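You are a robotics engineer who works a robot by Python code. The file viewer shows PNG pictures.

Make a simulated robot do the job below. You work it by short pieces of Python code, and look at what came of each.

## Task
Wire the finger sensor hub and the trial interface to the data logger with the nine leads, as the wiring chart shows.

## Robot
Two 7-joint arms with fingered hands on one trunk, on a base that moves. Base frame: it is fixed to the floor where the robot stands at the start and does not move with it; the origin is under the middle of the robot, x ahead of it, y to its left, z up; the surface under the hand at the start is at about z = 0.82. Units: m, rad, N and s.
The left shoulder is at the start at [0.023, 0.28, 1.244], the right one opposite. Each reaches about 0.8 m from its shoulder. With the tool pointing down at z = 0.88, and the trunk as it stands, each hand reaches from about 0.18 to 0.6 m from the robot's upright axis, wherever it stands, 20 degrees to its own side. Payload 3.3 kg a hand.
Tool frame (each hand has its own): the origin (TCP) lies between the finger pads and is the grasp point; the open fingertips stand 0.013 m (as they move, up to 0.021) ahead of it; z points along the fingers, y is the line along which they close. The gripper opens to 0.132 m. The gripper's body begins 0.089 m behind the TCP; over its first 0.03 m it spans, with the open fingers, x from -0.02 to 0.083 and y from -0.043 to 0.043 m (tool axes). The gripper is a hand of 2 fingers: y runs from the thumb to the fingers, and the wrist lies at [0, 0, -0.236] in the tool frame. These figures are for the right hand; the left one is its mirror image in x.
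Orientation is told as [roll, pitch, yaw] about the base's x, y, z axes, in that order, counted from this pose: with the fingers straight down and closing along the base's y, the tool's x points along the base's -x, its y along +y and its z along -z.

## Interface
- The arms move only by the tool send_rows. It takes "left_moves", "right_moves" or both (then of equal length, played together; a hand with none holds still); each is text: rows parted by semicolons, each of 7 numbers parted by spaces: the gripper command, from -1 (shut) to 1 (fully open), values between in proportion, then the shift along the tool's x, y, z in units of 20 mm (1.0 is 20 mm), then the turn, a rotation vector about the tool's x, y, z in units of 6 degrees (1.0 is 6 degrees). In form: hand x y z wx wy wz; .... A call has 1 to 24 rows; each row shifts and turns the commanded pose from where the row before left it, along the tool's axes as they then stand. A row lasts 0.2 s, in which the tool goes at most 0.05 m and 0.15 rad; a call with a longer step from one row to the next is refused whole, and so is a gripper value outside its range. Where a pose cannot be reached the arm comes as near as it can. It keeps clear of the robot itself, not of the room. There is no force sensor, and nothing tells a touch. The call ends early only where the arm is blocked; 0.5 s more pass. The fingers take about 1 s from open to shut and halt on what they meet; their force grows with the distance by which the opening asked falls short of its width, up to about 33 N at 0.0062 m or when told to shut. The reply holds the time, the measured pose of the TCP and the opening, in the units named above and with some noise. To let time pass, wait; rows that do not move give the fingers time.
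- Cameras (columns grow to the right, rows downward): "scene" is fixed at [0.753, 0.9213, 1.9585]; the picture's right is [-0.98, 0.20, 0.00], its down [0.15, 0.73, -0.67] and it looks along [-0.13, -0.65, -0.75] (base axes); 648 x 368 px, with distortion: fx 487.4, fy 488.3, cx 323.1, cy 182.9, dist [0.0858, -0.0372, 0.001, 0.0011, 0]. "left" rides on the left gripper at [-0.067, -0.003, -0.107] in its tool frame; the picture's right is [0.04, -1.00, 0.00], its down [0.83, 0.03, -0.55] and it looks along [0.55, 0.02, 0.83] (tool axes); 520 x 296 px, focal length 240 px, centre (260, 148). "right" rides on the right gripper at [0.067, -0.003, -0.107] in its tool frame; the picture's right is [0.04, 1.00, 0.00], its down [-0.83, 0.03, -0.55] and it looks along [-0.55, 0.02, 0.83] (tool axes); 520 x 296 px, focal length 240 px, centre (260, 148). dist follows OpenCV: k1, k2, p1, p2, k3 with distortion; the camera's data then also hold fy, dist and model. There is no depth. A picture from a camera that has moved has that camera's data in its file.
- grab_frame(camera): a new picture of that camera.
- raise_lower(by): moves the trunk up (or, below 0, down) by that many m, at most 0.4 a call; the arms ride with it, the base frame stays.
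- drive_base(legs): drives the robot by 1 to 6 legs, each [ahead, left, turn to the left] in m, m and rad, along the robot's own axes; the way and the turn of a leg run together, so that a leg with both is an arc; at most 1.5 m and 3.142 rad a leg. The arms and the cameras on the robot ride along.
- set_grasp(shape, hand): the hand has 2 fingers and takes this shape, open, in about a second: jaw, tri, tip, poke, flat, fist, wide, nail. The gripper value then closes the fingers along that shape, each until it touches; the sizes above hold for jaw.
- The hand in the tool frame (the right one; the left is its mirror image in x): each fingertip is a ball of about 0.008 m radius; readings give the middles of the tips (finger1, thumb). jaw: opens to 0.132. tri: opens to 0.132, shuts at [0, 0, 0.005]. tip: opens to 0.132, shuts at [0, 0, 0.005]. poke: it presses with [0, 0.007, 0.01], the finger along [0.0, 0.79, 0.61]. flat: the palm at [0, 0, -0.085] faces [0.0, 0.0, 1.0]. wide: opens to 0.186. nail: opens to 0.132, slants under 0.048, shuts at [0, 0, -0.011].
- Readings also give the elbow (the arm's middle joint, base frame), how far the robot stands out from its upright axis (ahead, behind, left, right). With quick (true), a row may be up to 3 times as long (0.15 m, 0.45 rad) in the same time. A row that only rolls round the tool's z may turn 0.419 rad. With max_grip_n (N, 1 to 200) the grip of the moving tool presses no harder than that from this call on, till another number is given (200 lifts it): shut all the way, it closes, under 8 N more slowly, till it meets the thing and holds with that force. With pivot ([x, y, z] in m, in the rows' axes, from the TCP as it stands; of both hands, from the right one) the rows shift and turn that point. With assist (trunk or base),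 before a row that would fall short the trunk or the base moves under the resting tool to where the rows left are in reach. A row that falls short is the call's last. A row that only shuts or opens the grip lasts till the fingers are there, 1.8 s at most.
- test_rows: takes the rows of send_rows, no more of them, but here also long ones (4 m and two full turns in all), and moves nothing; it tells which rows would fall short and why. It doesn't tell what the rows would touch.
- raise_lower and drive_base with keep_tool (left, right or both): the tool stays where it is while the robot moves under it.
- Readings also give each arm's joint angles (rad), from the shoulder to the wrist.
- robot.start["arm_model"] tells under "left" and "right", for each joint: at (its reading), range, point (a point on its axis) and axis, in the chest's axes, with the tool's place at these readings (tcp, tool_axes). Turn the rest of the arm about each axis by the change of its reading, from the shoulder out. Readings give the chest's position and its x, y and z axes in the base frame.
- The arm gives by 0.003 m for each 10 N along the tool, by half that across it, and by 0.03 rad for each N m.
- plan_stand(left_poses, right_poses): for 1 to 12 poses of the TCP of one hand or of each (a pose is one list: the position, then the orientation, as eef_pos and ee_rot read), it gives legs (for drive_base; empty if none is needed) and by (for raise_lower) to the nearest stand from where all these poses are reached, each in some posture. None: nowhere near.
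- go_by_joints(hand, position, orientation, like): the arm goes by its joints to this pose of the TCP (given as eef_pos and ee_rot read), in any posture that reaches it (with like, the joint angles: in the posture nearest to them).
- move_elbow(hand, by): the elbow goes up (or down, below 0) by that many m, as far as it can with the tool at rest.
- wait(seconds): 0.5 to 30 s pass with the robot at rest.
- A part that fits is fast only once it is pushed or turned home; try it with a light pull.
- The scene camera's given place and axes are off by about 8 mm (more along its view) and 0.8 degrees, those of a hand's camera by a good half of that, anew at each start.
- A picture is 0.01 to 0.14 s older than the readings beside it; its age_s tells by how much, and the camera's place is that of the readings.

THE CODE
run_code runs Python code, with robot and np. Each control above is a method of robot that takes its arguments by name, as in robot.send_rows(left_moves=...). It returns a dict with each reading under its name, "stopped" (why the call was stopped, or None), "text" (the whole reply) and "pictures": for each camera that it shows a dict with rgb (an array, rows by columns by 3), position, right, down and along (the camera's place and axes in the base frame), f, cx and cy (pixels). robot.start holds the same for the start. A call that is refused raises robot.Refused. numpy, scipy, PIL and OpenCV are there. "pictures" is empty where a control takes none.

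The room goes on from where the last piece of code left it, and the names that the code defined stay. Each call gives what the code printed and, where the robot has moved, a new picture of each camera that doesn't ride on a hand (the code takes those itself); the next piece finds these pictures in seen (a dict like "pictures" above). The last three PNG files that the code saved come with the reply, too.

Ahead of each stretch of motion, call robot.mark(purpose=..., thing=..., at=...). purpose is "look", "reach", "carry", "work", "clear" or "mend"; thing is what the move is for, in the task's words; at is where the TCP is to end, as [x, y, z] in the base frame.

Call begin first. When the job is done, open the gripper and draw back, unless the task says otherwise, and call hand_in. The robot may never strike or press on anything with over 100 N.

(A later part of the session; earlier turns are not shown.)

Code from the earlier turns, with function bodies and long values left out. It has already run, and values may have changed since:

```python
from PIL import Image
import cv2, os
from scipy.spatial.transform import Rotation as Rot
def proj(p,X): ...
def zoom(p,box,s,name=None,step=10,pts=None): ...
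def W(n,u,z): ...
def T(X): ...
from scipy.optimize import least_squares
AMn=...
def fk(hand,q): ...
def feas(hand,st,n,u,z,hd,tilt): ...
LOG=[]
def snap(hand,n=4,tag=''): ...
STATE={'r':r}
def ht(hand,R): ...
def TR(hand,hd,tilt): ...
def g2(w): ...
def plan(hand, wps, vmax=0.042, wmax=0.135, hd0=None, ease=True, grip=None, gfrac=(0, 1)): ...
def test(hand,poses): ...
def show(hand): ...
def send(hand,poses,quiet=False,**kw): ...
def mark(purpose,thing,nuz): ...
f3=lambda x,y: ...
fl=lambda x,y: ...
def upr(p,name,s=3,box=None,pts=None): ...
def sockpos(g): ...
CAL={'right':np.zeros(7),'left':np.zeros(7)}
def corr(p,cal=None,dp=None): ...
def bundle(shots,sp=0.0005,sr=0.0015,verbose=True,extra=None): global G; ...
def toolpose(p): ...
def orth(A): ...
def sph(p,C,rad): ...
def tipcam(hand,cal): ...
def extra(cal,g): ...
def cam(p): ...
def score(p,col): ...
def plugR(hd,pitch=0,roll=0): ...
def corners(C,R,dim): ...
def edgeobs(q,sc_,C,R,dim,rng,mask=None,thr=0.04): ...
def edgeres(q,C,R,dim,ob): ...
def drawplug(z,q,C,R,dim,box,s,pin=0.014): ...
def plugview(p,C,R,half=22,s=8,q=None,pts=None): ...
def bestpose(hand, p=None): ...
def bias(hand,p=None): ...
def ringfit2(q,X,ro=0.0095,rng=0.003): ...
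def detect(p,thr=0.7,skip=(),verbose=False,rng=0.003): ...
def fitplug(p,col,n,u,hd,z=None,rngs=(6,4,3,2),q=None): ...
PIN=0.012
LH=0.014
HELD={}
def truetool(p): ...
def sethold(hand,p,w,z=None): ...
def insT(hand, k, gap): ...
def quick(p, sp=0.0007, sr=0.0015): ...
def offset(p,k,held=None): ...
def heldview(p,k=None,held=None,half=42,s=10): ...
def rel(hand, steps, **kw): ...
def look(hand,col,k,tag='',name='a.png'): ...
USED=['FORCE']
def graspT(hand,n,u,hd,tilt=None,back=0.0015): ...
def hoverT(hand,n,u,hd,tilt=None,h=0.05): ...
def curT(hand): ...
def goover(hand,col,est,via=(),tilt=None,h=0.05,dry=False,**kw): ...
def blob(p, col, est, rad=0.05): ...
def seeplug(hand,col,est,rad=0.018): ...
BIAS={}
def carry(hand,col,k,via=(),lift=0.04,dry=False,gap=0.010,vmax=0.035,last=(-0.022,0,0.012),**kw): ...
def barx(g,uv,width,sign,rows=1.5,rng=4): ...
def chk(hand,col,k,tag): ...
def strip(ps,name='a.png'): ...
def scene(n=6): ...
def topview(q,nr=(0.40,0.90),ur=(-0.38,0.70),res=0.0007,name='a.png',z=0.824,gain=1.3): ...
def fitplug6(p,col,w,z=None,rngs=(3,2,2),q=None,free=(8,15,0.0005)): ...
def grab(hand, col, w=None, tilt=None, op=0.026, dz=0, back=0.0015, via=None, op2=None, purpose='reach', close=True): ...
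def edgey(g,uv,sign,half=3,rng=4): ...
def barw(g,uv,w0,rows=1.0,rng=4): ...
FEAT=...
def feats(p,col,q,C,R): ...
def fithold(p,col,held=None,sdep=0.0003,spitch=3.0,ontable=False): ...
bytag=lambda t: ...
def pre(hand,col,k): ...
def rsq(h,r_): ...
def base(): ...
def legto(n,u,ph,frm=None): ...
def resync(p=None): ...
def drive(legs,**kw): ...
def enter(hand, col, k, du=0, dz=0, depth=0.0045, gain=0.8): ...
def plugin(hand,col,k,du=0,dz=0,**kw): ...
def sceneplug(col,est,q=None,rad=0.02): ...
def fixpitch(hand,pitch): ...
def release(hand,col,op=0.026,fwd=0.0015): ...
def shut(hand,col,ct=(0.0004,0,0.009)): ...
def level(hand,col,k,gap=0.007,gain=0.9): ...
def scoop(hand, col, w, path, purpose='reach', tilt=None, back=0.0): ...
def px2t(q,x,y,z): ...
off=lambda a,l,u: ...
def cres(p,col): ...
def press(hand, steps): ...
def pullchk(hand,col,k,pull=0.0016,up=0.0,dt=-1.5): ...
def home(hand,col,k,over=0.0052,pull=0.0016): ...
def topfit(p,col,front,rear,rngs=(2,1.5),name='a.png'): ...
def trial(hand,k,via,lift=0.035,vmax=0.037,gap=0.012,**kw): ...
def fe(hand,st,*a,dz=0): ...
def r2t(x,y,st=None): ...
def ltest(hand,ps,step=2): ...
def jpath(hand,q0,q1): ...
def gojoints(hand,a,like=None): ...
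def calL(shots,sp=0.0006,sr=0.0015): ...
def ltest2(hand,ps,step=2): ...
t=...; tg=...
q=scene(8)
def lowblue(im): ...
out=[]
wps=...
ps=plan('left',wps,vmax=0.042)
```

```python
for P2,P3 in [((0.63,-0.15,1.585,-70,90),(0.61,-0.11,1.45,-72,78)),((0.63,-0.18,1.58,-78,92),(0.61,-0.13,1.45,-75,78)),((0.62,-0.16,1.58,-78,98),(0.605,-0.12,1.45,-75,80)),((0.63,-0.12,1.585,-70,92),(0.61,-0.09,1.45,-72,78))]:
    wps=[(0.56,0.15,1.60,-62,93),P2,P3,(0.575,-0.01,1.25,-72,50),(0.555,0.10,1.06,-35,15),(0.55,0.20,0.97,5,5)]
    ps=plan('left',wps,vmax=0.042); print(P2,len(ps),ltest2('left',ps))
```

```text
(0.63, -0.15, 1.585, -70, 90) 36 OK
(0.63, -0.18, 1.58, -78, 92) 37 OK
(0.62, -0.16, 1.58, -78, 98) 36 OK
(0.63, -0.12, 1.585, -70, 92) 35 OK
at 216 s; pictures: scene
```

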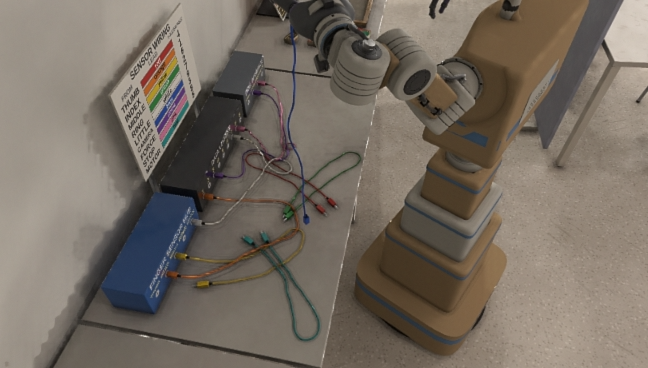

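```python
wps=[(0.555,0.15,1.60,-62,93),(0.62,-0.17,1.58,-77,92),(0.605,-0.125,1.45,-75,78),(0.575,-0.01,1.25,-72,50),(0.555,0.10,1.06,-35,15),(0.55,0.20,0.97,5,5)]
ps=plan('left',wps,vmax=0.042); print(len(ps),ltest2('left',ps),[round(x[0][2],2) for x in ps])
i0=int(np.argmax([x[0][2]<1.40 for x in ps])); print(i0); t=test('left',ps[:i0+1]); assert t.startswith('every'),t
mark('carry','blue lead',insT('left','9',0.012)); send('left',ps[:i0+1]); REST=ps[i0+1:]
topview(scene(4),name='b.png');
```

```text
37 OK [np.float64(1.6), np.float64(1.6), np.float64(1.6), np.float64(1.6), np.float64(1.6), np.float64(1.6), np.float64(1.6), np.float64(1.6), np.float64(1.6), np.float64(1.6), np.float64(1.6), np.float64(1.6), np.float64(1.59), np.float64(1.59), np.float64(1.58), np.float64(1.54), np.float64(1.5), np.float64(1.46), np.float64(1.43), np.float64(1.39), np.float64(1.35), np.float64(1.32), np.float64(1.29), np.float64(1.25), np.float64(1.21), np.float64(1.18), np.float64(1.15), np.float64(1.13), np.float64(1.11), np.float64(1.08), np.float64(1.06), np.float64(1.04), np.float64(1.02), np.float64(1.0), np.float64(0.99), np.float64(0.97), np.float64(0.97)]
19
left t 224.4 pos [ 0.5989 -0.0915  1.3893] hd,tilt [-74.2  70.8] meas-cmd mm [ 2.7  3.4 -0.5] deg [-0.4  0.1  0. ] grip 0.0112 q [-0.68  2.22  1.45  1.87 -0.7   0.28  0.59] stopped None
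at 226 s; pictures: scene, b.png
```

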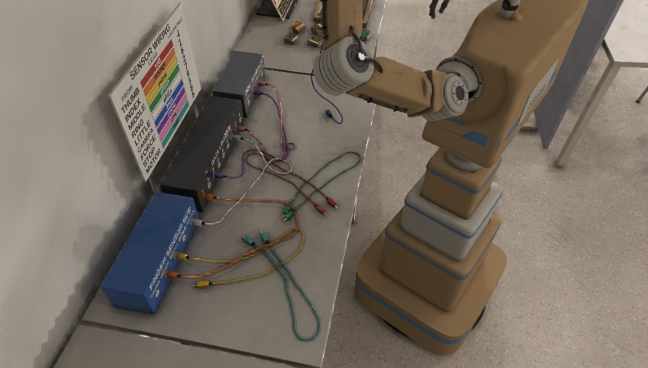

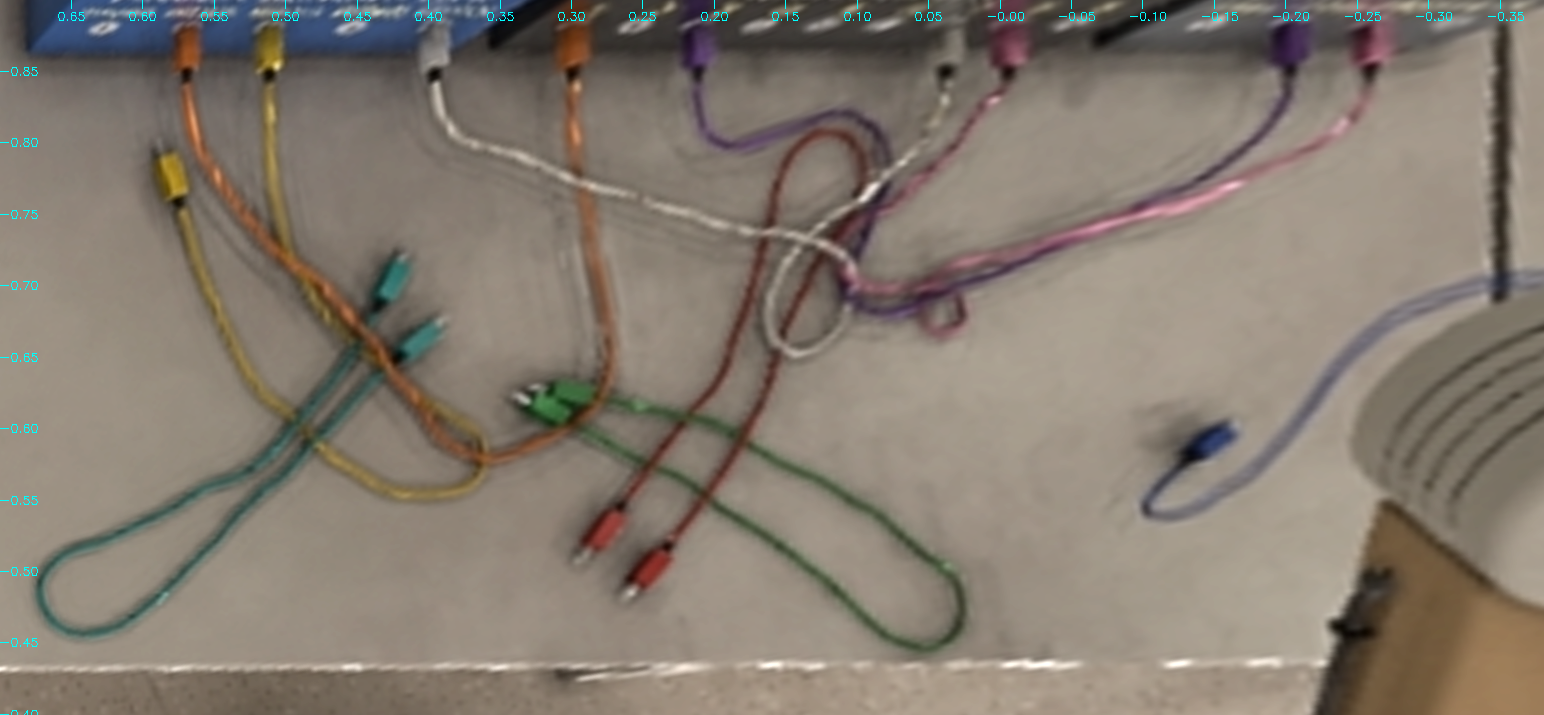

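```python
print(T(np.array(STATE['r']['left_elbow'])))
for wps in ([(0.595,0.0,1.25,-72,50),(0.59,0.11,1.07,-35,15),(0.575,0.20,0.97,10,8)],
            [(0.60,0.0,1.24,-55,45),(0.59,0.11,1.07,-25,15),(0.575,0.20,0.97,10,8)]):
    ps=plan('left',wps,vmax=0.042); print(len(ps),test('left',ps)[:200])
    # and on, as the arm will have to reach at the next stand
    L2=(0.275,-0.06,-47); b=base()
    def same(a):
        d=np.array(a[:2])-L2[:2]; c_,s_=np.cos(np.radians(L2[2])),np.sin(np.radians(L2[2])); return (*r2t(d[0]*c_+d[1]*s_,-d[0]*s_+d[1]*c_),a[2],a[3]-L2[2]+b[2],a[4])
    ps=plan('left',wps+[same((0.85,-0.013,0.867,0,18)),same((0.75,-0.1,0.93,-25,18)),same((0.592,-0.147,0.8354,-55,18))],vmax=0.042); print(len(ps),ltest2('left',ps))
print(fe('left',L2,0.592,-0.147,0.8354,-55,18),fe('left',L2,0.695,0.425,0.8354,-25,18),fe('left',L2,0.657,0.40,0.8354,-48,18))
```

```text
[0.4651 0.358  1.3931]
18 every row is in reach
left fingertips at the last pose, as now bent (base frame): [[0.609, -0.045, 0.965], [0.614, -0.022, 0.965]]
30 row 14, 15 (row 14: joint 1, 2 at its end (1 is at the shoulder); short by 0.082 m and 0.209 rad
16 every row is in reach
left fingertips at the last pose, as now bent (base frame): [[0.608, -0.045, 0.965], [0.613, -0.022, 0.965]]
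27 row 12, 13, 14 (row 12: joint 1, 2 at its end (1 is at the shoulder); short by 0.046 m and 0.14 rad
 0.22 [ 1.53  0.23 -2.18  2.3  -1.21 -0.73  1.9 ]  0.15 [ 1.2   2.4  -2.42  1.7  -0.15  0.25 -0.29]  0.13 [ 1.19  2.44 -2.44  1.74 -0.2   0.35 -0.72]
at 226 s; pictures: scene
```

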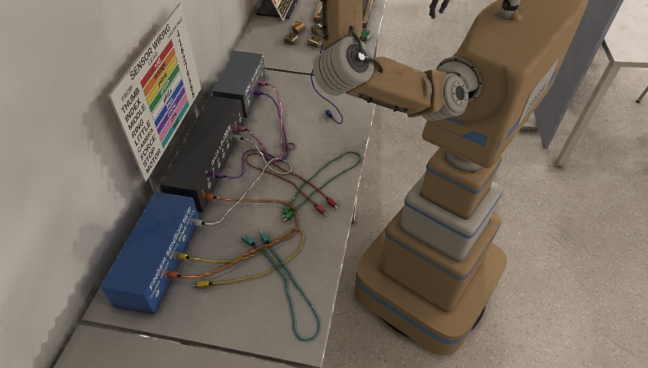

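```python
def jtrace(hand,q0,q1,n=9):
    r=STATE['r']; Cp=np.array(r['chest position']); A=np.array(r['chest axes'])
    for t in np.linspace(0,1,n):
        x,R,pts,_=fk(hand,q0+(q1-q0)*t); print(round(t,2),T(Cp+A.T@x).round(3),np.round(ht(hand,A.T@R)),'elbow',T(Cp+A.T@pts[3]).round(2))
q0=np.array(STATE['r']['left_joint angles'])
for a_ in [(0.575,0.20,0.98,5,8),(0.6,0.18,1.0,-15,12)]:
    m,qq=feas('left',(*base(),0),*a_); print(a_,m,qq); jtrace('left',q0,qq)
```

```text
(0.575, 0.2, 0.98, 5, 8) 0.1337631053898105 [ 2.2247  1.0856 -2.2492  2.2335 -1.3323  0.0391  1.6017]
0.0 [ 0.595 -0.092  1.393] [-74.  71.] elbow [0.46 0.36 1.39]
0.12 [0.672 0.023 1.354] [-53.  65.] elbow [0.42 0.41 1.39]
0.25 [0.707 0.13  1.296] [-34.  60.] elbow [0.39 0.45 1.36]
0.38 [0.707 0.186 1.214] [-19.  52.] elbow [0.38 0.48 1.32]
0.5 [0.682 0.179 1.129] [-7. 39.] elbow [0.39 0.48 1.27]
0.62 [0.642 0.14  1.06 ] [ 2. 21.] elbow [0.42 0.46 1.24]
0.75 [0.597 0.112 1.011] [3. 8.] elbow [0.45 0.44 1.24]
0.88 [0.569 0.13  0.978] [2. 4.] elbow [0.48 0.41 1.27]
1.0 [0.57  0.201 0.974] [5. 7.] elbow [0.48 0.38 1.32]
(0.6, 0.18, 1.0, -15, 12) 0.1596417742773273 [ 2.2481  1.0842 -2.209   2.1878 -1.3064  0.0362  1.2215]
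0.0 [ 0.595 -0.092  1.393] [-74.  71.] elbow [0.46 0.36 1.39]
0.12 [0.672 0.022 1.36 ] [-54.  66.] elbow [0.42 0.41 1.39]
0.25 [0.709 0.13  1.307] [-37.  62.] elbow [0.39 0.45 1.36]
0.38 [0.712 0.187 1.229] [-25.  56.] elbow [0.38 0.48 1.32]
0.5 [0.693 0.18  1.147] [-18.  46.] elbow [0.39 0.48 1.27]
0.62 [0.658 0.139 1.08 ] [-14.  34.] elbow [0.42 0.46 1.25]
0.75 [0.618 0.106 1.032] [-15.  22.] elbow [0.45 0.44 1.25]
0.88 [0.593 0.116 0.999] [-16.  14.] elbow [0.48 0.41 1.28]
1.0 [0.596 0.181 0.994] [-15.  11.] elbow [0.48 0.38 1.33]
at 226 s; pictures: none, as the robot has not moved
```

```python
mark('carry','blue lead',insT('left','9',0.012))
for a_ in [(0.575,0.20,0.98,5,8),(0.6,0.18,1.0,-15,12),(0.62,0.2,1.0,-25,12)]:
    if gojoints('left',a_): break
topview(scene(4),name='b.png');
```

```text
(0.575, 0.2, 0.98, 5, 8) refused it found no way there; nothing moved
(0.6, 0.18, 1.0, -15, 12) refused it found no way there; nothing moved
(0.62, 0.2, 1.0, -25, 12) refused it found no way there; nothing moved
at 226 s; pictures: scene, b.png
```

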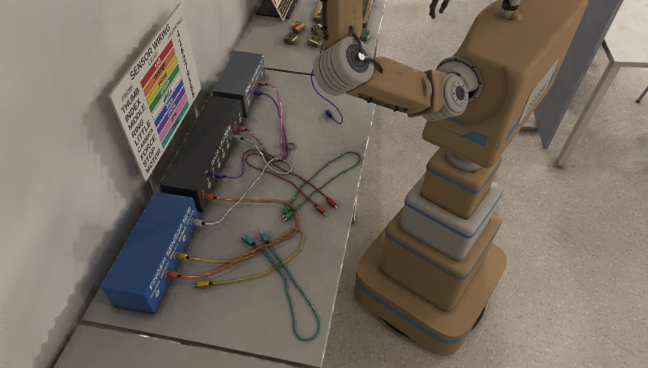

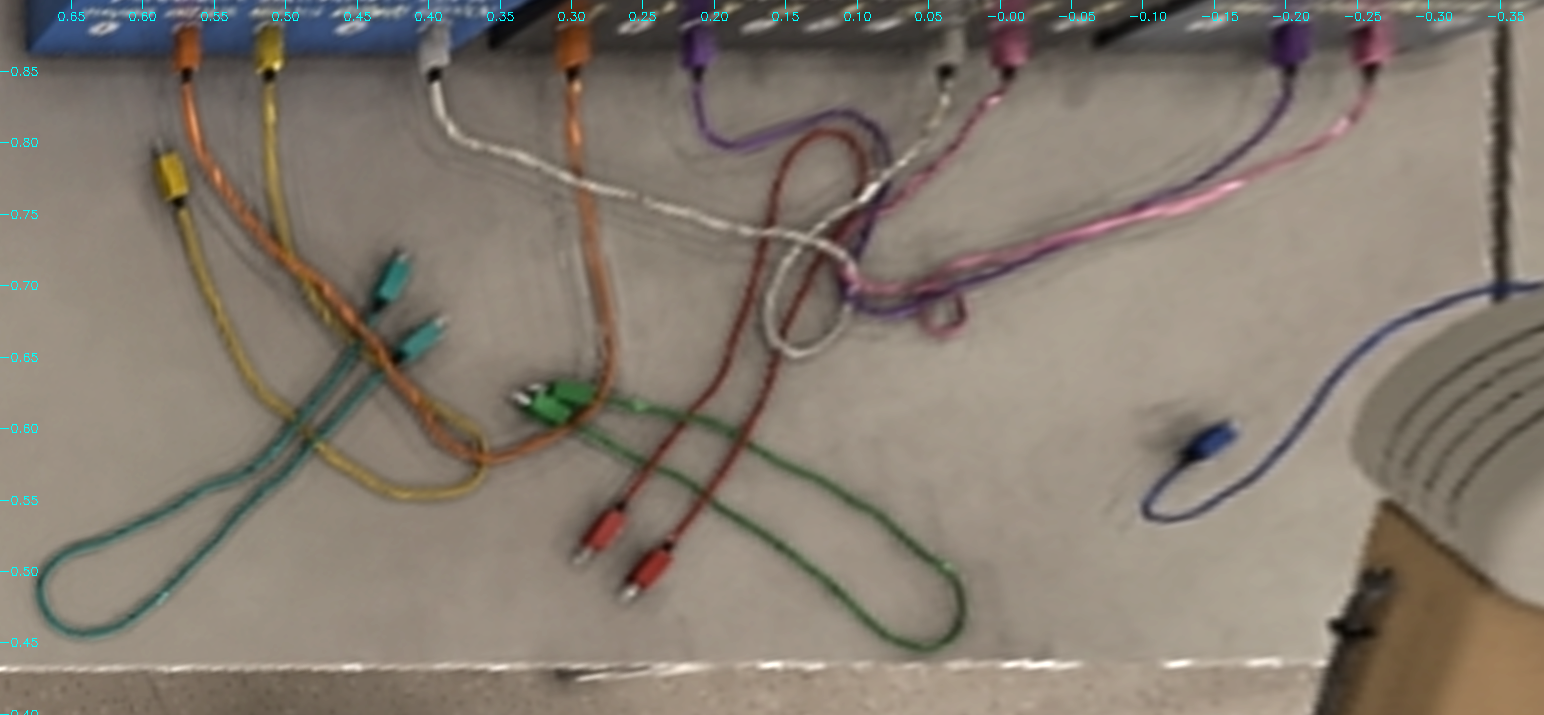

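```python
ps=plan('left',[(0.61,-0.01,1.25,-55,48),(0.62,0.07,1.12,-30,24)],vmax=0.042); t=test('left',ps); assert t.startswith('every'),t
send('left',ps); q0=np.array(STATE['r']['left_joint angles'])
m,qq=feas('left',(*base(),0),0.60,0.20,0.98,0,8); jtrace('left',q0,qq,7)
for a_ in [(0.59,0.20,0.98,5,8),(0.61,0.2,1.0,-15,12),(0.63,0.22,1.0,-25,12),(0.65,0.25,1.0,-25,12)]:
    if gojoints('left',a_): break
topview(scene(4),name='b.png');
```

```text
left t 228.7 pos [0.622  0.0704 1.1181] hd,tilt [-30.1  24.3] meas-cmd mm [ 2.   0.4 -1.9] deg [-0.3 -0.2 -0.1] grip 0.0111 q [-0.66  2.31  1.06  2.14 -1.24  0.19  1.19] stopped None
0.0 [0.618 0.071 1.123] [-30.  25.] elbow [0.47 0.34 1.4 ]
0.17 [0.654 0.216 1.132] [-6. 27.] elbow [0.41 0.41 1.4 ]
0.33 [0.636 0.286 1.083] [11. 21.] elbow [0.37 0.47 1.34]
0.5 [0.608 0.261 1.015] [17. 10.] elbow [0.38 0.48 1.28]
0.67 [0.583 0.194 0.972] [14.  1.] elbow [0.42 0.46 1.24]
0.83 [0.571 0.161 0.957] [5. 1.] elbow [0.47 0.42 1.26]
1.0 [0.595 0.201 0.974] [0. 7.] elbow [0.49 0.38 1.32]
(0.59, 0.2, 0.98, 5, 8) refused it found no way there; nothing moved
(0.61, 0.2, 1.0, -15, 12) refused it found no way there; nothing moved
(0.63, 0.22, 1.0, -25, 12) refused it found no way there; nothing moved
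(0.65, 0.25, 1.0, -25, 12) refused it found no way there; nothing moved
at 229 s; pictures: scene, b.png
```

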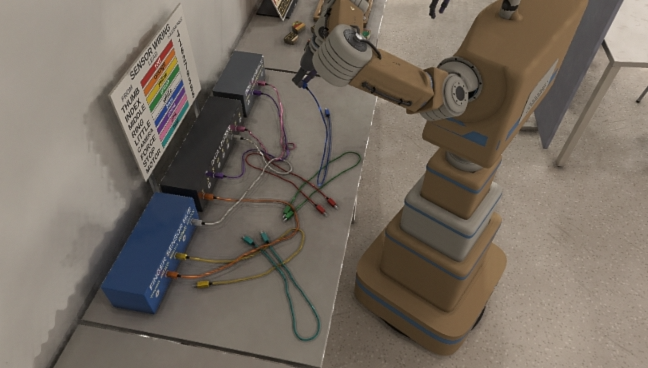

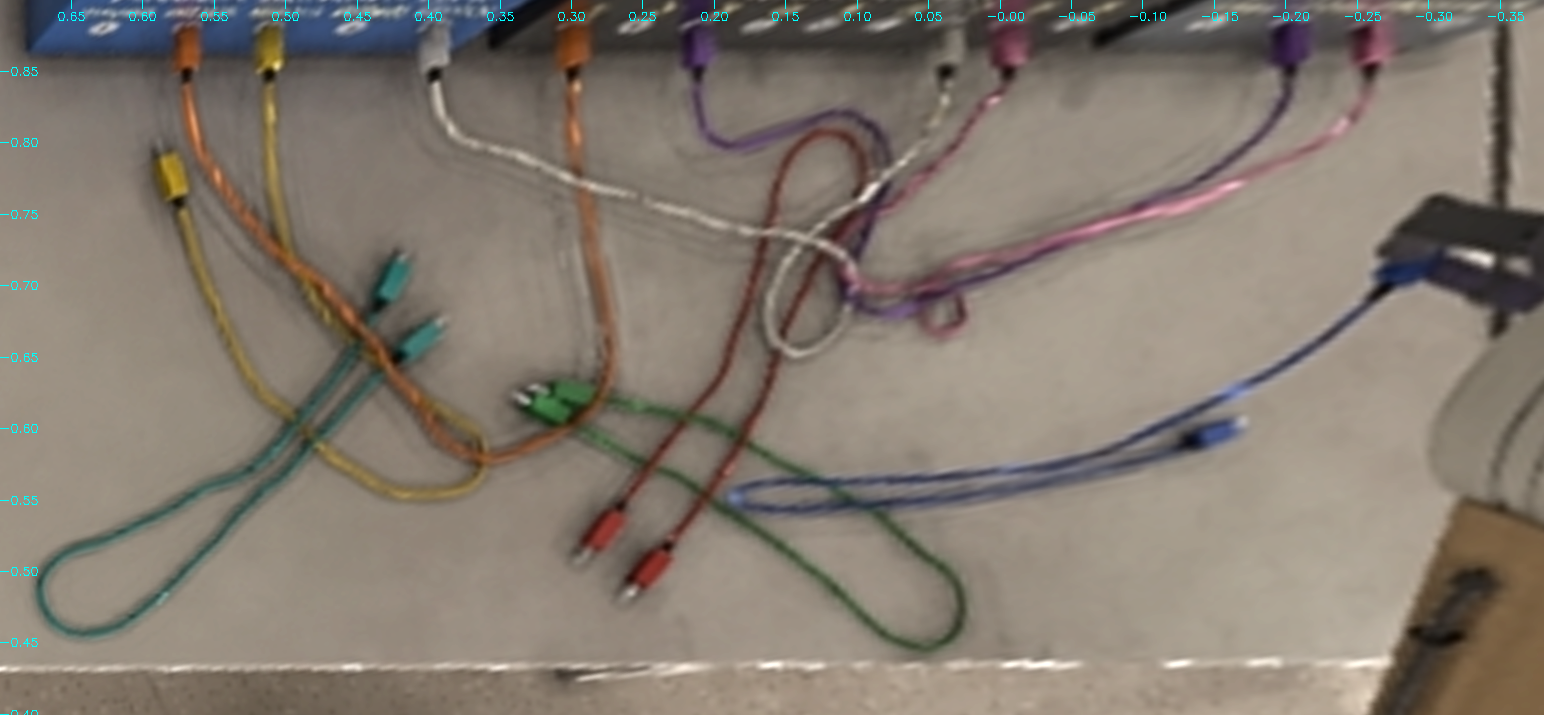

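```python
def ikall(hand,a,seeds,null=0.0):
    r=STATE['r']; Cp=np.array(r['chest position']); A=np.array(r['chest axes']); X=A@(W(*a[:3])-Cp); R=A@TR(hand,a[3],a[4]); m=AMn[hand]; lo,hi=m['rg'].T; out=[]
    for s in seeds:
        q=np.array(s,float)
        for k in range(50):
            x,r_,p,ax=fk(hand,q); e=np.r_[X-x,0.25*cv2.Rodrigues(R@r_.T)[0].ravel()]; J=np.vstack([np.cross(ax,x-p).T,0.25*ax.T])
            dq=J.T@np.linalg.solve(J@J.T+1e-4*np.eye(6),e); dq*=min(1,0.3/max(np.abs(dq).max(),1e-9)); q=np.clip(q+dq,lo,hi)
        if np.linalg.norm(e)<1e-3: out.append(q)
    return out
q0=np.array(STATE['r']['left_joint angles']); print(q0)
for a_ in [(0.62,0.07,1.12,-30,24),(0.63,0.15,1.05,-15,15),(0.62,0.22,1.02,-5,12),(0.62,0.27,1.0,0,12),(0.68,0.2,1.03,-10,15)]:
    m,qq=feas('left',(*base(),0),*a_); sol=ikall('left',a_,[q0+(qq-q0)*t for t in (0,0.3,0.5,0.7,0.85,1)]); print(a_)
    for s in sol: print('   ',s.round(2),np.abs(s-q0).max().round(2))
```

```text
[-0.661  2.314  1.061  2.136 -1.239  0.192  1.19 ]
(0.62, 0.07, 1.12, -30, 24)
    [-0.67  2.33  1.06  2.12 -1.24  0.19  1.18] 0.02
    [-0.4   2.51  0.6   2.14 -0.85  0.26  1.24] 0.46
    [ 2.24  0.87 -1.75  2.1  -1.47  0.14  1.16] 2.9
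    [ 2.24  0.87 -1.75  2.1  -1.47  0.14  1.16] 2.9
    [ 2.24  0.87 -1.75  2.1  -1.47  0.14  1.16] 2.9
    [ 2.48  0.81 -2.11  2.12 -1.22  0.2   1.19] 3.17
(0.63, 0.15, 1.05, -15, 15)
    [-0.76  2.2   0.92  2.07 -1.29  0.15  1.22] 0.14
    [-0.51  2.39  0.47  2.1  -0.93  0.22  1.28] 0.59
    [ 2.18  1.01 -1.93  2.05 -1.47  0.1   1.2 ] 2.99
    [ 2.18  1.01 -1.93  2.05 -1.47  0.1   1.2 ] 2.99
    [ 2.18  1.01 -1.93  2.05 -1.47  0.1   1.2 ] 2.99
    [ 2.37  0.95 -2.22  2.07 -1.29  0.15  1.22] 3.28
(0.62, 0.22, 1.02, -5, 12)
    [-0.74  2.    0.84  2.09 -1.37  0.09  1.22] 0.32
    [-0.45  2.21  0.34  2.12 -1.02  0.16  1.27] 0.72
    [ 2.27  1.18 -2.1   2.08 -1.47  0.07  1.21] 3.17
    [ 2.27  1.18 -2.11  2.08 -1.47  0.07  1.21] 3.17
    [ 2.38  1.15 -2.26  2.09 -1.4   0.09  1.22] 3.32
(0.62, 0.27, 1.0, 0, 12)
    [-0.69  1.84  0.78  2.07 -1.43  0.01  1.13] 0.48
    [-0.36  2.05  0.22  2.1  -1.09  0.09  1.19] 0.84
    [ 2.38  1.32 -2.27  2.06 -1.47  0.    1.13] 3.33
(0.68, 0.2, 1.03, -10, 15)
    [-0.81  2.12  0.84  1.84 -1.26  0.11  1.01] 0.3
    [-0.58  2.3   0.39  1.88 -0.92  0.22  1.11] 0.67
    [ 2.07  1.09 -1.91  1.8  -1.47  0.02  0.96] 2.97
    [ 2.07  1.09 -1.91  1.8  -1.47  0.02  0.96] 2.97
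    [ 2.08  1.09 -1.91  1.8  -1.47  0.02  0.96] 2.97
    [ 2.28  1.04 -2.21  1.83 -1.31  0.09  1.  ] 3.28
at 229 s; pictures: none, as the robot has not moved
```

```python
b=base()
def seqtest(hand,wps):
    ps=plan(hand,wps,vmax=0.042); step=int(np.ceil(len(ps)/23.5)); return len(ps),step,ltest2(hand,ps,step)
S=lambda *a:same(a)
p9=[S(0.79,-0.03,0.93,-5,15),S(0.85,-0.013,0.867,0,18)]
tn=[S(0.76,0.2,0.93,-20,15),S(0.657,0.40,0.8354,-48,18)]
p5=[S(0.75,0.25,0.91,-15,15),S(0.85,0.156,0.867,0,18)]
tf=[S(0.76,0.3,0.92,-10,15),S(0.695,0.425,0.8354,-25,18)]
mo=[S(0.77,0.2,0.92,-15,15),S(0.79,-0.15,0.91,-5,15),S(0.85,-0.272,0.867,0,18)]
for nm,w_ in dict(p9=p9,cam=[S(0.85,-0.107,0.867,0,18)],tn=p9+tn,p5=p9+tn+p5,mo=p9+tn+p5+tf+mo).items(): print(nm,seqtest('left',w_))
```

```text
p9 (10, 1, 'OK')
cam (8, 1, 'row 8 (row 8: joint 1, 2 at its end (1 is at the shoulder); short by 0.018 m and 0.052 rad')
tn (22, 1, 'OK')
p5 (30, 2, 'OK')
mo (56, 3, 'row 16 (row 16: joint 5 at its end (1 is at the shoulder); short by 0.061 m and 0.035 rad')
at 229 s; pictures: scene
```

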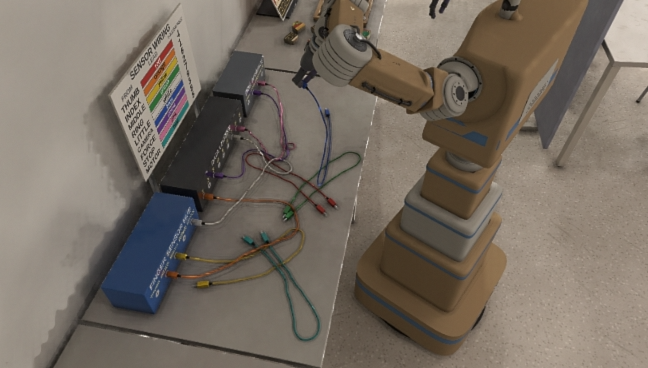

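```python
mark('carry','blue lead',insT('left','9',0.012))
drive([legto(*L2)]); show('left')
p=snap('left',6,'left L2'); detect(p,skip=USED,thr=0.55,verbose=True); upr(p,'a.png',2); calL(LOG)
topview(scene(4),name='b.png')
carry('left','blue','9',via=[(0.775,-0.07,0.98,-18,18)],lift=0,gap=0.012,dry=True)
```

```text
base [  0.2749  -0.0584 -47.0425] stopped None chest z 1.2414
left t 231.3 pos [ 0.7823 -0.1598  1.1208] hd,tilt [-51.5  24.1] meas-cmd mm [0. 0. 0.] deg [0. 0. 0.] grip 0.0111 q [-0.66  2.32  1.06  2.13 -1.24  0.2   1.19] stopped None

left way [-0.  -0.3  0.   0.1 -0.1  0.2]
over blue [-0.1 -0.1  0.  -0.1  0.  -0.2]
calL [-1.3  5.1  0.2  2.7 -1.5 -1.5  0.5] sd [0.6 0.8 0.9 2.4 1.8 1.6 1.9] tips [-1.2  0.3  0.2  0.3 -1.   0.   1.6  0.5  0.2  0.1  0.5  0. ]
11 every row is in reach
left fingertips at the last pose, as now bent (base frame): [[0.755, -0.339, 0.862], [0.764, -0.317, 0.862]]
at 232 s; pictures: scene, a.png, b.png
```

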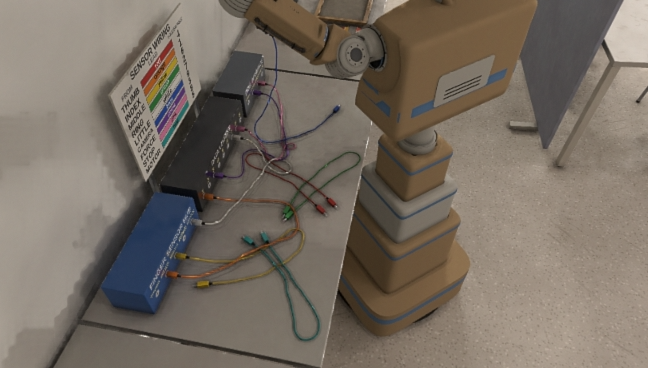

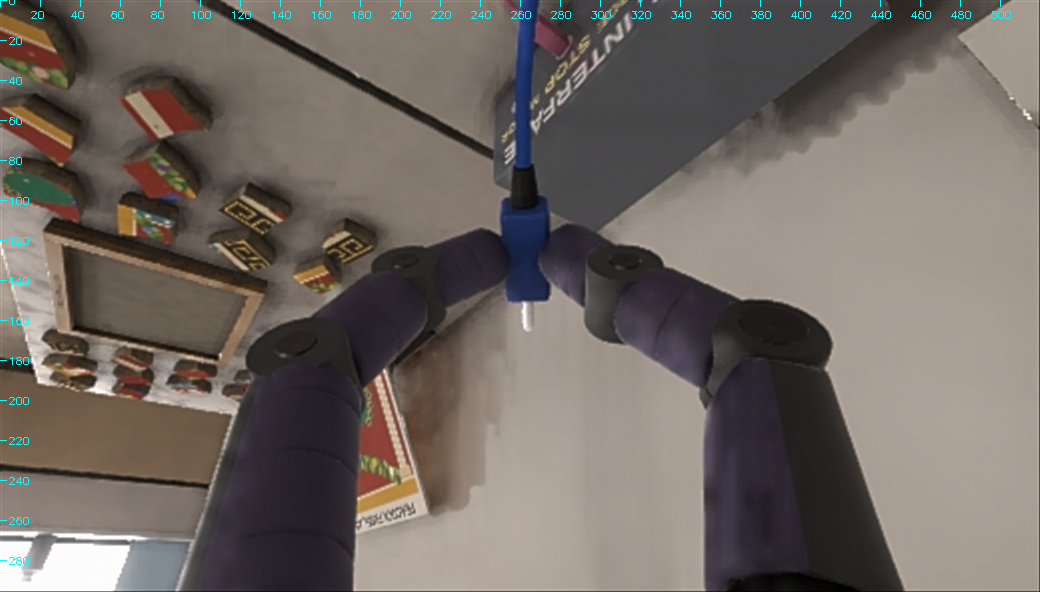

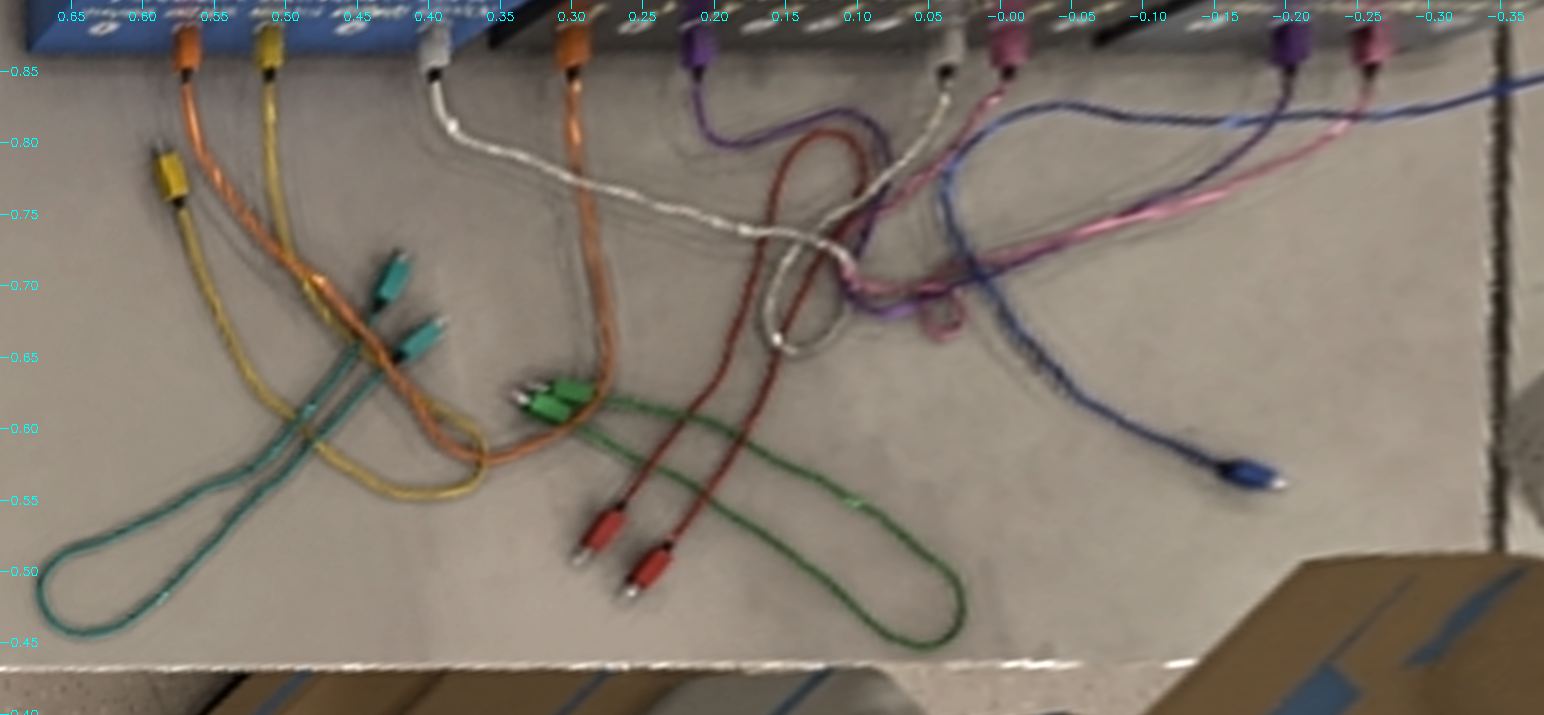

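```python
Ct,Rt=HELD['left']; print(Ct,Rt)
def fitpin(p,col,pintip,sdep=0.0012):
    # hold fit with the pin's tip as a further feature, pitch free
    hand=p['hand']; q=tipcam(hand,CAL[hand]); C0,R0_=HELD[hand]; piv=np.array([0,C0[1],0.0055])
    def P_(v):
        R=R0_@Rot.from_euler('ZY',[v[3],-v[4]],degrees=True).as_matrix(); return piv+R@R0_.T@(C0-piv)+R@v[:3],R
    v=np.zeros(5)
    for it in range(4):
        m=feats(p,col,q,*P_(v)) if it else None
        def res(v):
            C,R=P_(v); o=[] if m is None else [(proj(q,C+R@FEAT[k])[0,0 if k[0]!='y' else 1]-m[k][0])/0.3*min(1,max(m[k][1],0)/3) for k in FEAT]
            return np.r_[o,(proj(q,C+R[:,0]*(LH+PIN-0.002))[0]-pintip)/0.4,v/[.002,.002,sdep,5,30]]
        s=least_squares(res,v,x_scale=[.001]*3+[1,1]); v=s.x
    print('v',(v*[1e3,1e3,1e3,1,1]).round(1),'res',s.fun.round(1),m); return P_(v)
zoom(np.clip(p['rgb']*1.5,0,255).astype(np.uint8),(230,75,300,175),8,'b.png')
h=fitpin(p,'blue',np.array([264.0,161.5]))
Image.fromarray(heldview(p,None,h,45,8)).save('a.png')
old=HELD['left']; HELD['left']=h; print(insT('left','9',0.012)); HELD['left']=old
```

```text
[-0.0009 -0.0002  0.0069] [[ 0.9467 -0.0007  0.3222]
 [-0.0013 -1.      0.0019]
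 [ 0.3222 -0.0022 -0.9467]]
v [ 1.2  0.5 -1.9 -0.7 20.9] res [-0.2 -0.2  1.1  2.9 -1.2 -0.9 -2.1  0.6  0.2 -1.5 -0.1  0.7] {'boot': (np.float64(262.04321316994566), np.float64(14.538726027675965), np.float64(13.7)), 'back': (np.float64(262.1866640319189), np.float64(10.901909861693838), np.float64(24.45)), 'front': (np.float64(262.93035845250864), np.float64(10.49513868168267), np.float64(21.5)), 'yf': (np.float64(150.432437117292), np.float64(10.37525833235659)), 'yb': (np.float64(104.57385930486063), np.float64(17.761123218848986))}
[ 0.827  -0.0138  0.8694  0.8275 -2.1487]
at 232 s; pictures: b.png, a.png
```

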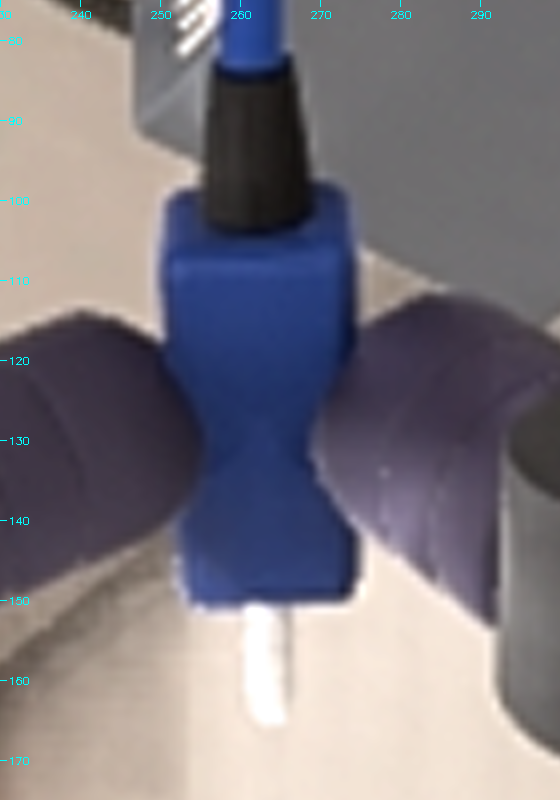

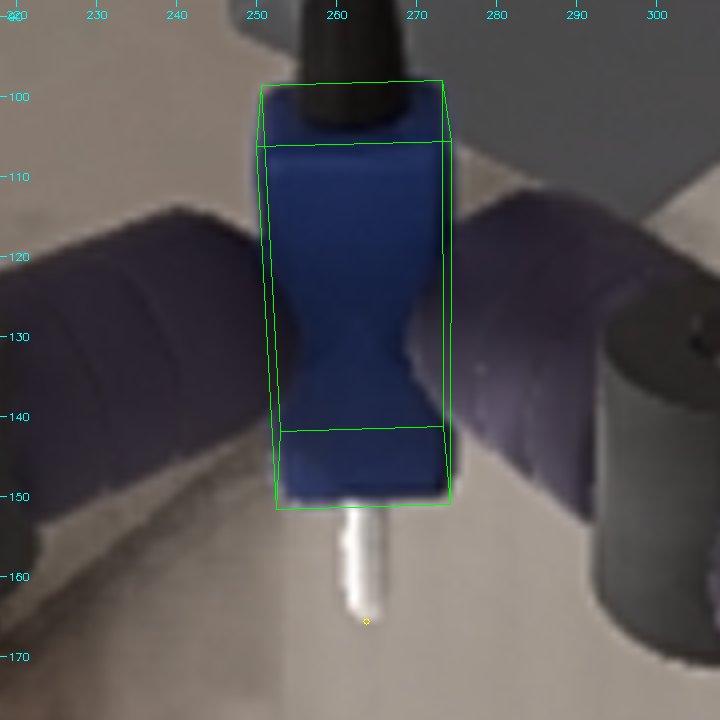

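```python
HELD['left']=h; BIAS['left']=np.zeros(3)
via=[(0.70,-0.08,1.0,-25,8),(0.73,-0.03,0.92,-5,0)]
tg=insT('left','9',0.013); ps=plan('left',via+[tg+[-0.022,0,0.012,0,0],tg,tg+[0.031,0,0,0,3]],vmax=0.035); t=test('left',ps); print(t)
if t.startswith('every'):
    carry('left','blue','9',via=via,lift=0,gap=0.013)
    topview(scene(4),name='b.png')
```

```text
every row is in reach
left fingertips at the last pose, as now bent (base frame): [[0.783, -0.35, 0.864], [0.791, -0.329, 0.864]]
left t 235.0 pos [ 0.8274 -0.0138  0.8682] hd,tilt [ 0.7 -2.5] meas-cmd mm [ 1.4  0.1 -1.2] deg [-0.1  0.4 -0.1] grip 0.0116 q [-1.06  2.26  0.41  1.8  -0.76  0.19  1.62] stopped None
obs ['6', '9', 'CAMERA'] res 0.05 slip [ 0.9 -0.   0.   0.1 -0.9] tip mm [-12.2  -1.6  -2.1] ang [-0.1 -1.2] bias [ 0.9 -0.6 -1.5] dp [ 0.2  0.3 -0.3 -0.3  0.2  0.3]
{'boot': [260.2, 21.0, 14.0], 'back': [260.4, 16.0, 23.4], 'front': [261.7, 7.2, 22.0], 'yf': [151.2, 7.4], 'yb': [104.5, 21.2]} [ 0.05 -0.05  0.01  0.02 -0.02] [[0.0, 0.0109, 0.0038], [0.0002, -0.0106, 0.0031]]
at 235 s; pictures: scene, a.png, b.png
```

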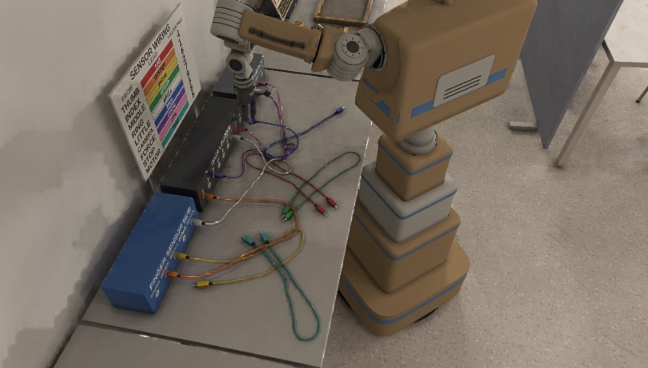

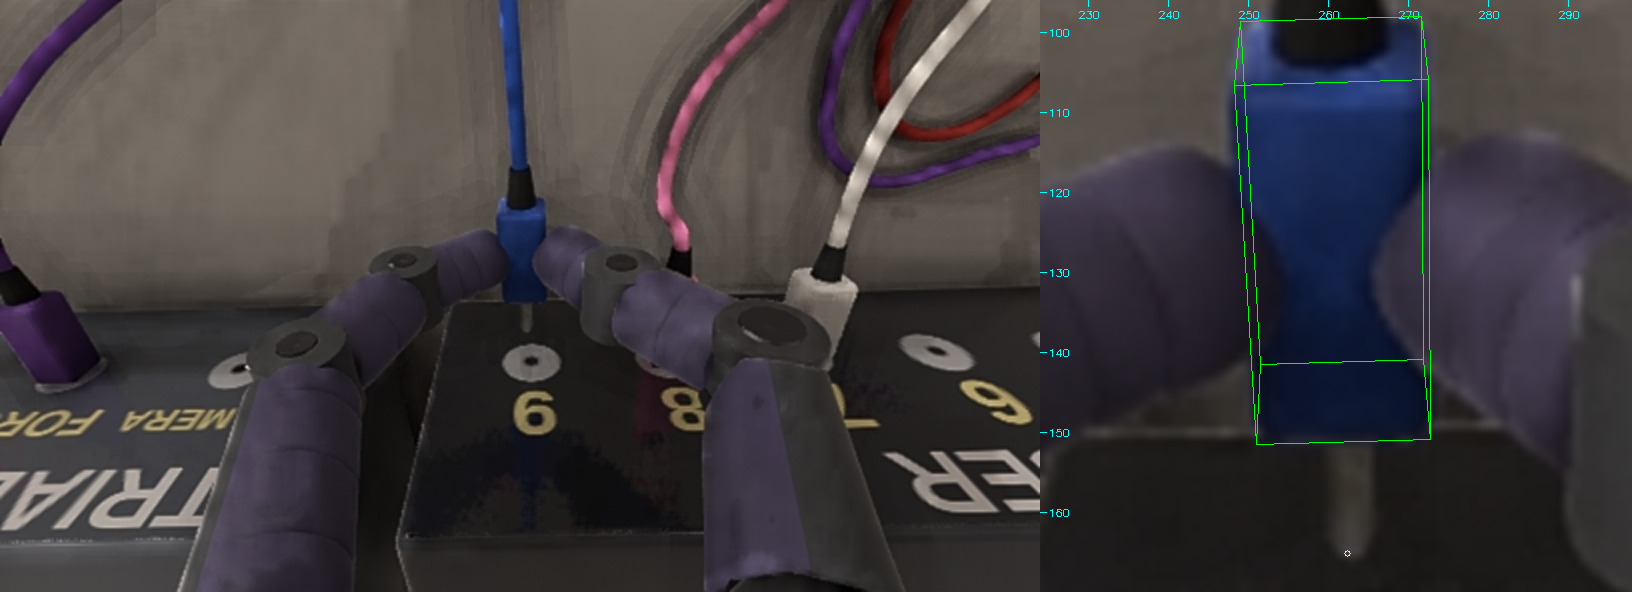

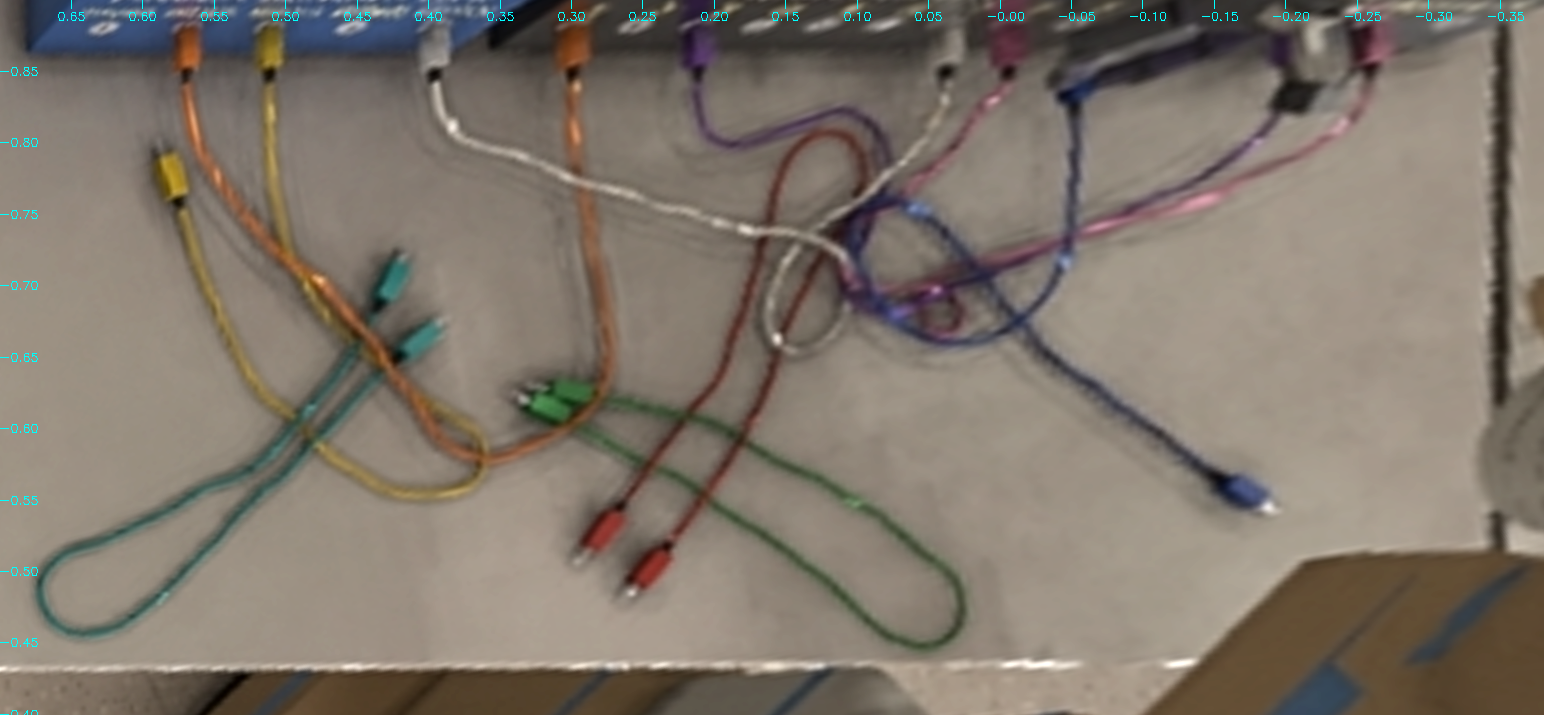

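```python
calL(LOG)
p=STATE['pre'][0]; h,v_=fithold(p,'blue'); o,a=offset(p,'9',h); print(o*1e3,a); STATE['pre']=(p,h,o,a)
def strip(ps,name='a.png'): Image.fromarray(np.hstack([zoom(np.clip(p['rgb']*1.7,0,255).astype(np.uint8),(225,85,295,185) if p['hand']=='left' else (225,90,295,185),6) for p in ps])).save(name)
print(plugin('left','blue','9',du=-0.0003,dz=0.0003))
```

```text
left way [-0.1 -0.4  0.   0.3 -0.2  0. ]
over blue [-0.1 -0.1  0.  -0.2  0.  -0.3]
pre 9 [ 0.1  0.2 -0.1 -0.1  0.1  0.3]
calL [-1.1  5.   0.5  2.9 -1.2 -1.4  0.5] sd [0.5 0.6 0.6 2.2 1.3 1.1 1.8] tips [-1.2  0.3  0.2  0.3 -1.   0.   1.6  0.5 -0.1  0.1  0.5  0.1]
[-12.3075  -1.5556  -2.0035] [-0.0533 -1.4093]
enter obs [] tip mm [ 2.8 -1.7 -0.2] lag [-1.7 -1.6 -0.1] lag(read) [-1.  -0.5  0.6] grip 0.0119
slip at entry [-0.5 -0.3  0.   1.1 -0.4]
home obs [] tip mm [14.5 -0.9 -0.4] lag [-3.9 -0.2  0. ] lag(read) [-4.9  0.2 -0.5] grip 0.0124
ring 7.9
home obs ['6', 'CAMERA'] tip mm [13.9 -0.7 -0.6] lag [-7.4  0.   0.3] lag(read) [-7.5  0.4  0.2] grip 0.0124
ring 7.7
home obs [] tip mm [16.1 -0.  -1.4] lag [-8.2  0.7 -0. ] lag(read) [-9.7  0.2  1. ] grip 0.0125
ring 8.1
NOT FLUSH
False
at 239 s; pictures: scene, a.png
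```

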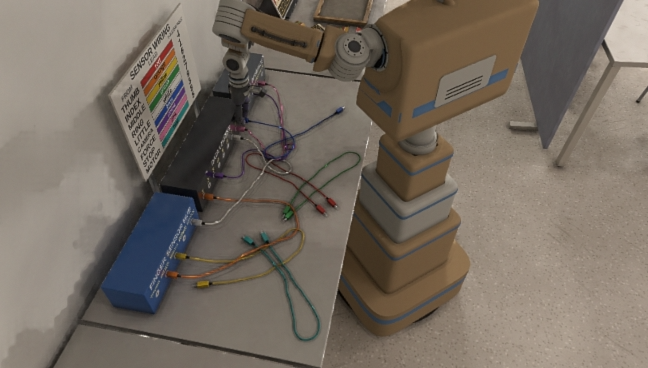

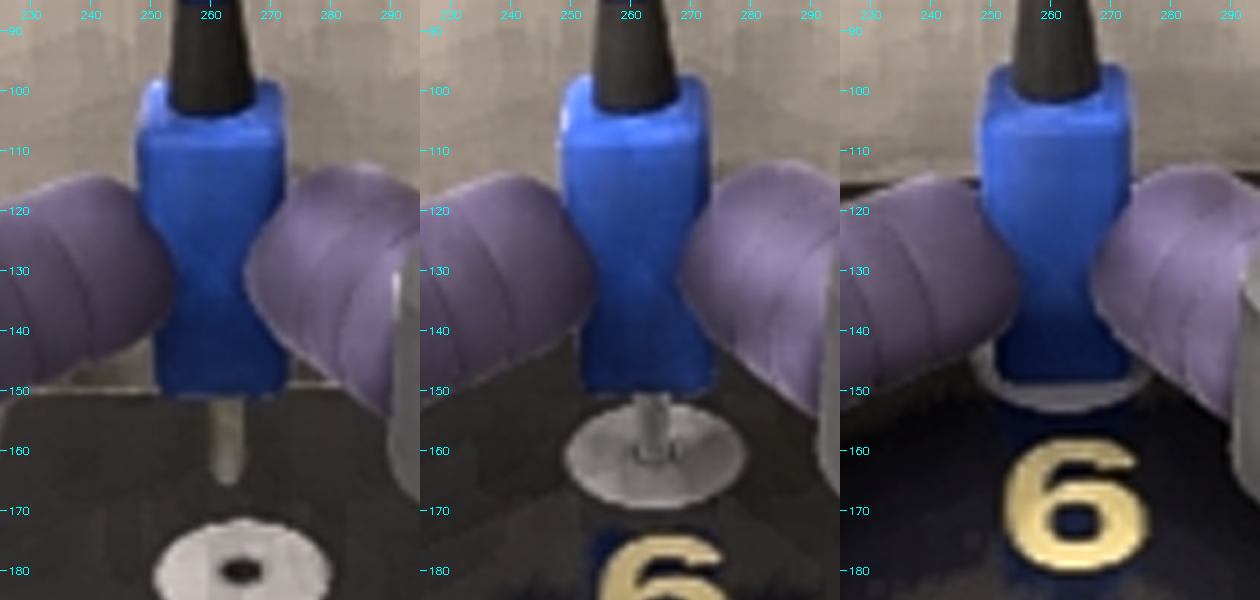

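```python
p1,o1,lag1=STATE['home']; STATE['home']=(p1,o1,np.array([-0.009,0,0]))
print(pullchk('left','blue','9',up=0.001,dt=-2.0))
hs=[p for p in LOG if p['tag'] in('home 9','pull 9')]
Image.fromarray(np.hstack([zoom(np.clip(p['rgb']*2.5,0,255).astype(np.uint8),(243,135,283,165),10,None,5) for p in hs])).save('b.png')
```

```text
pull obs [] tip mm [13.9  0.1 -1.2] lag [ 0.7  0.8 -0.8] lag(read) [-0.2  0.3 -1.4] grip 0.0125
ring after pull 8.6
False
at 240 s; pictures: scene, a.png, b.png
```

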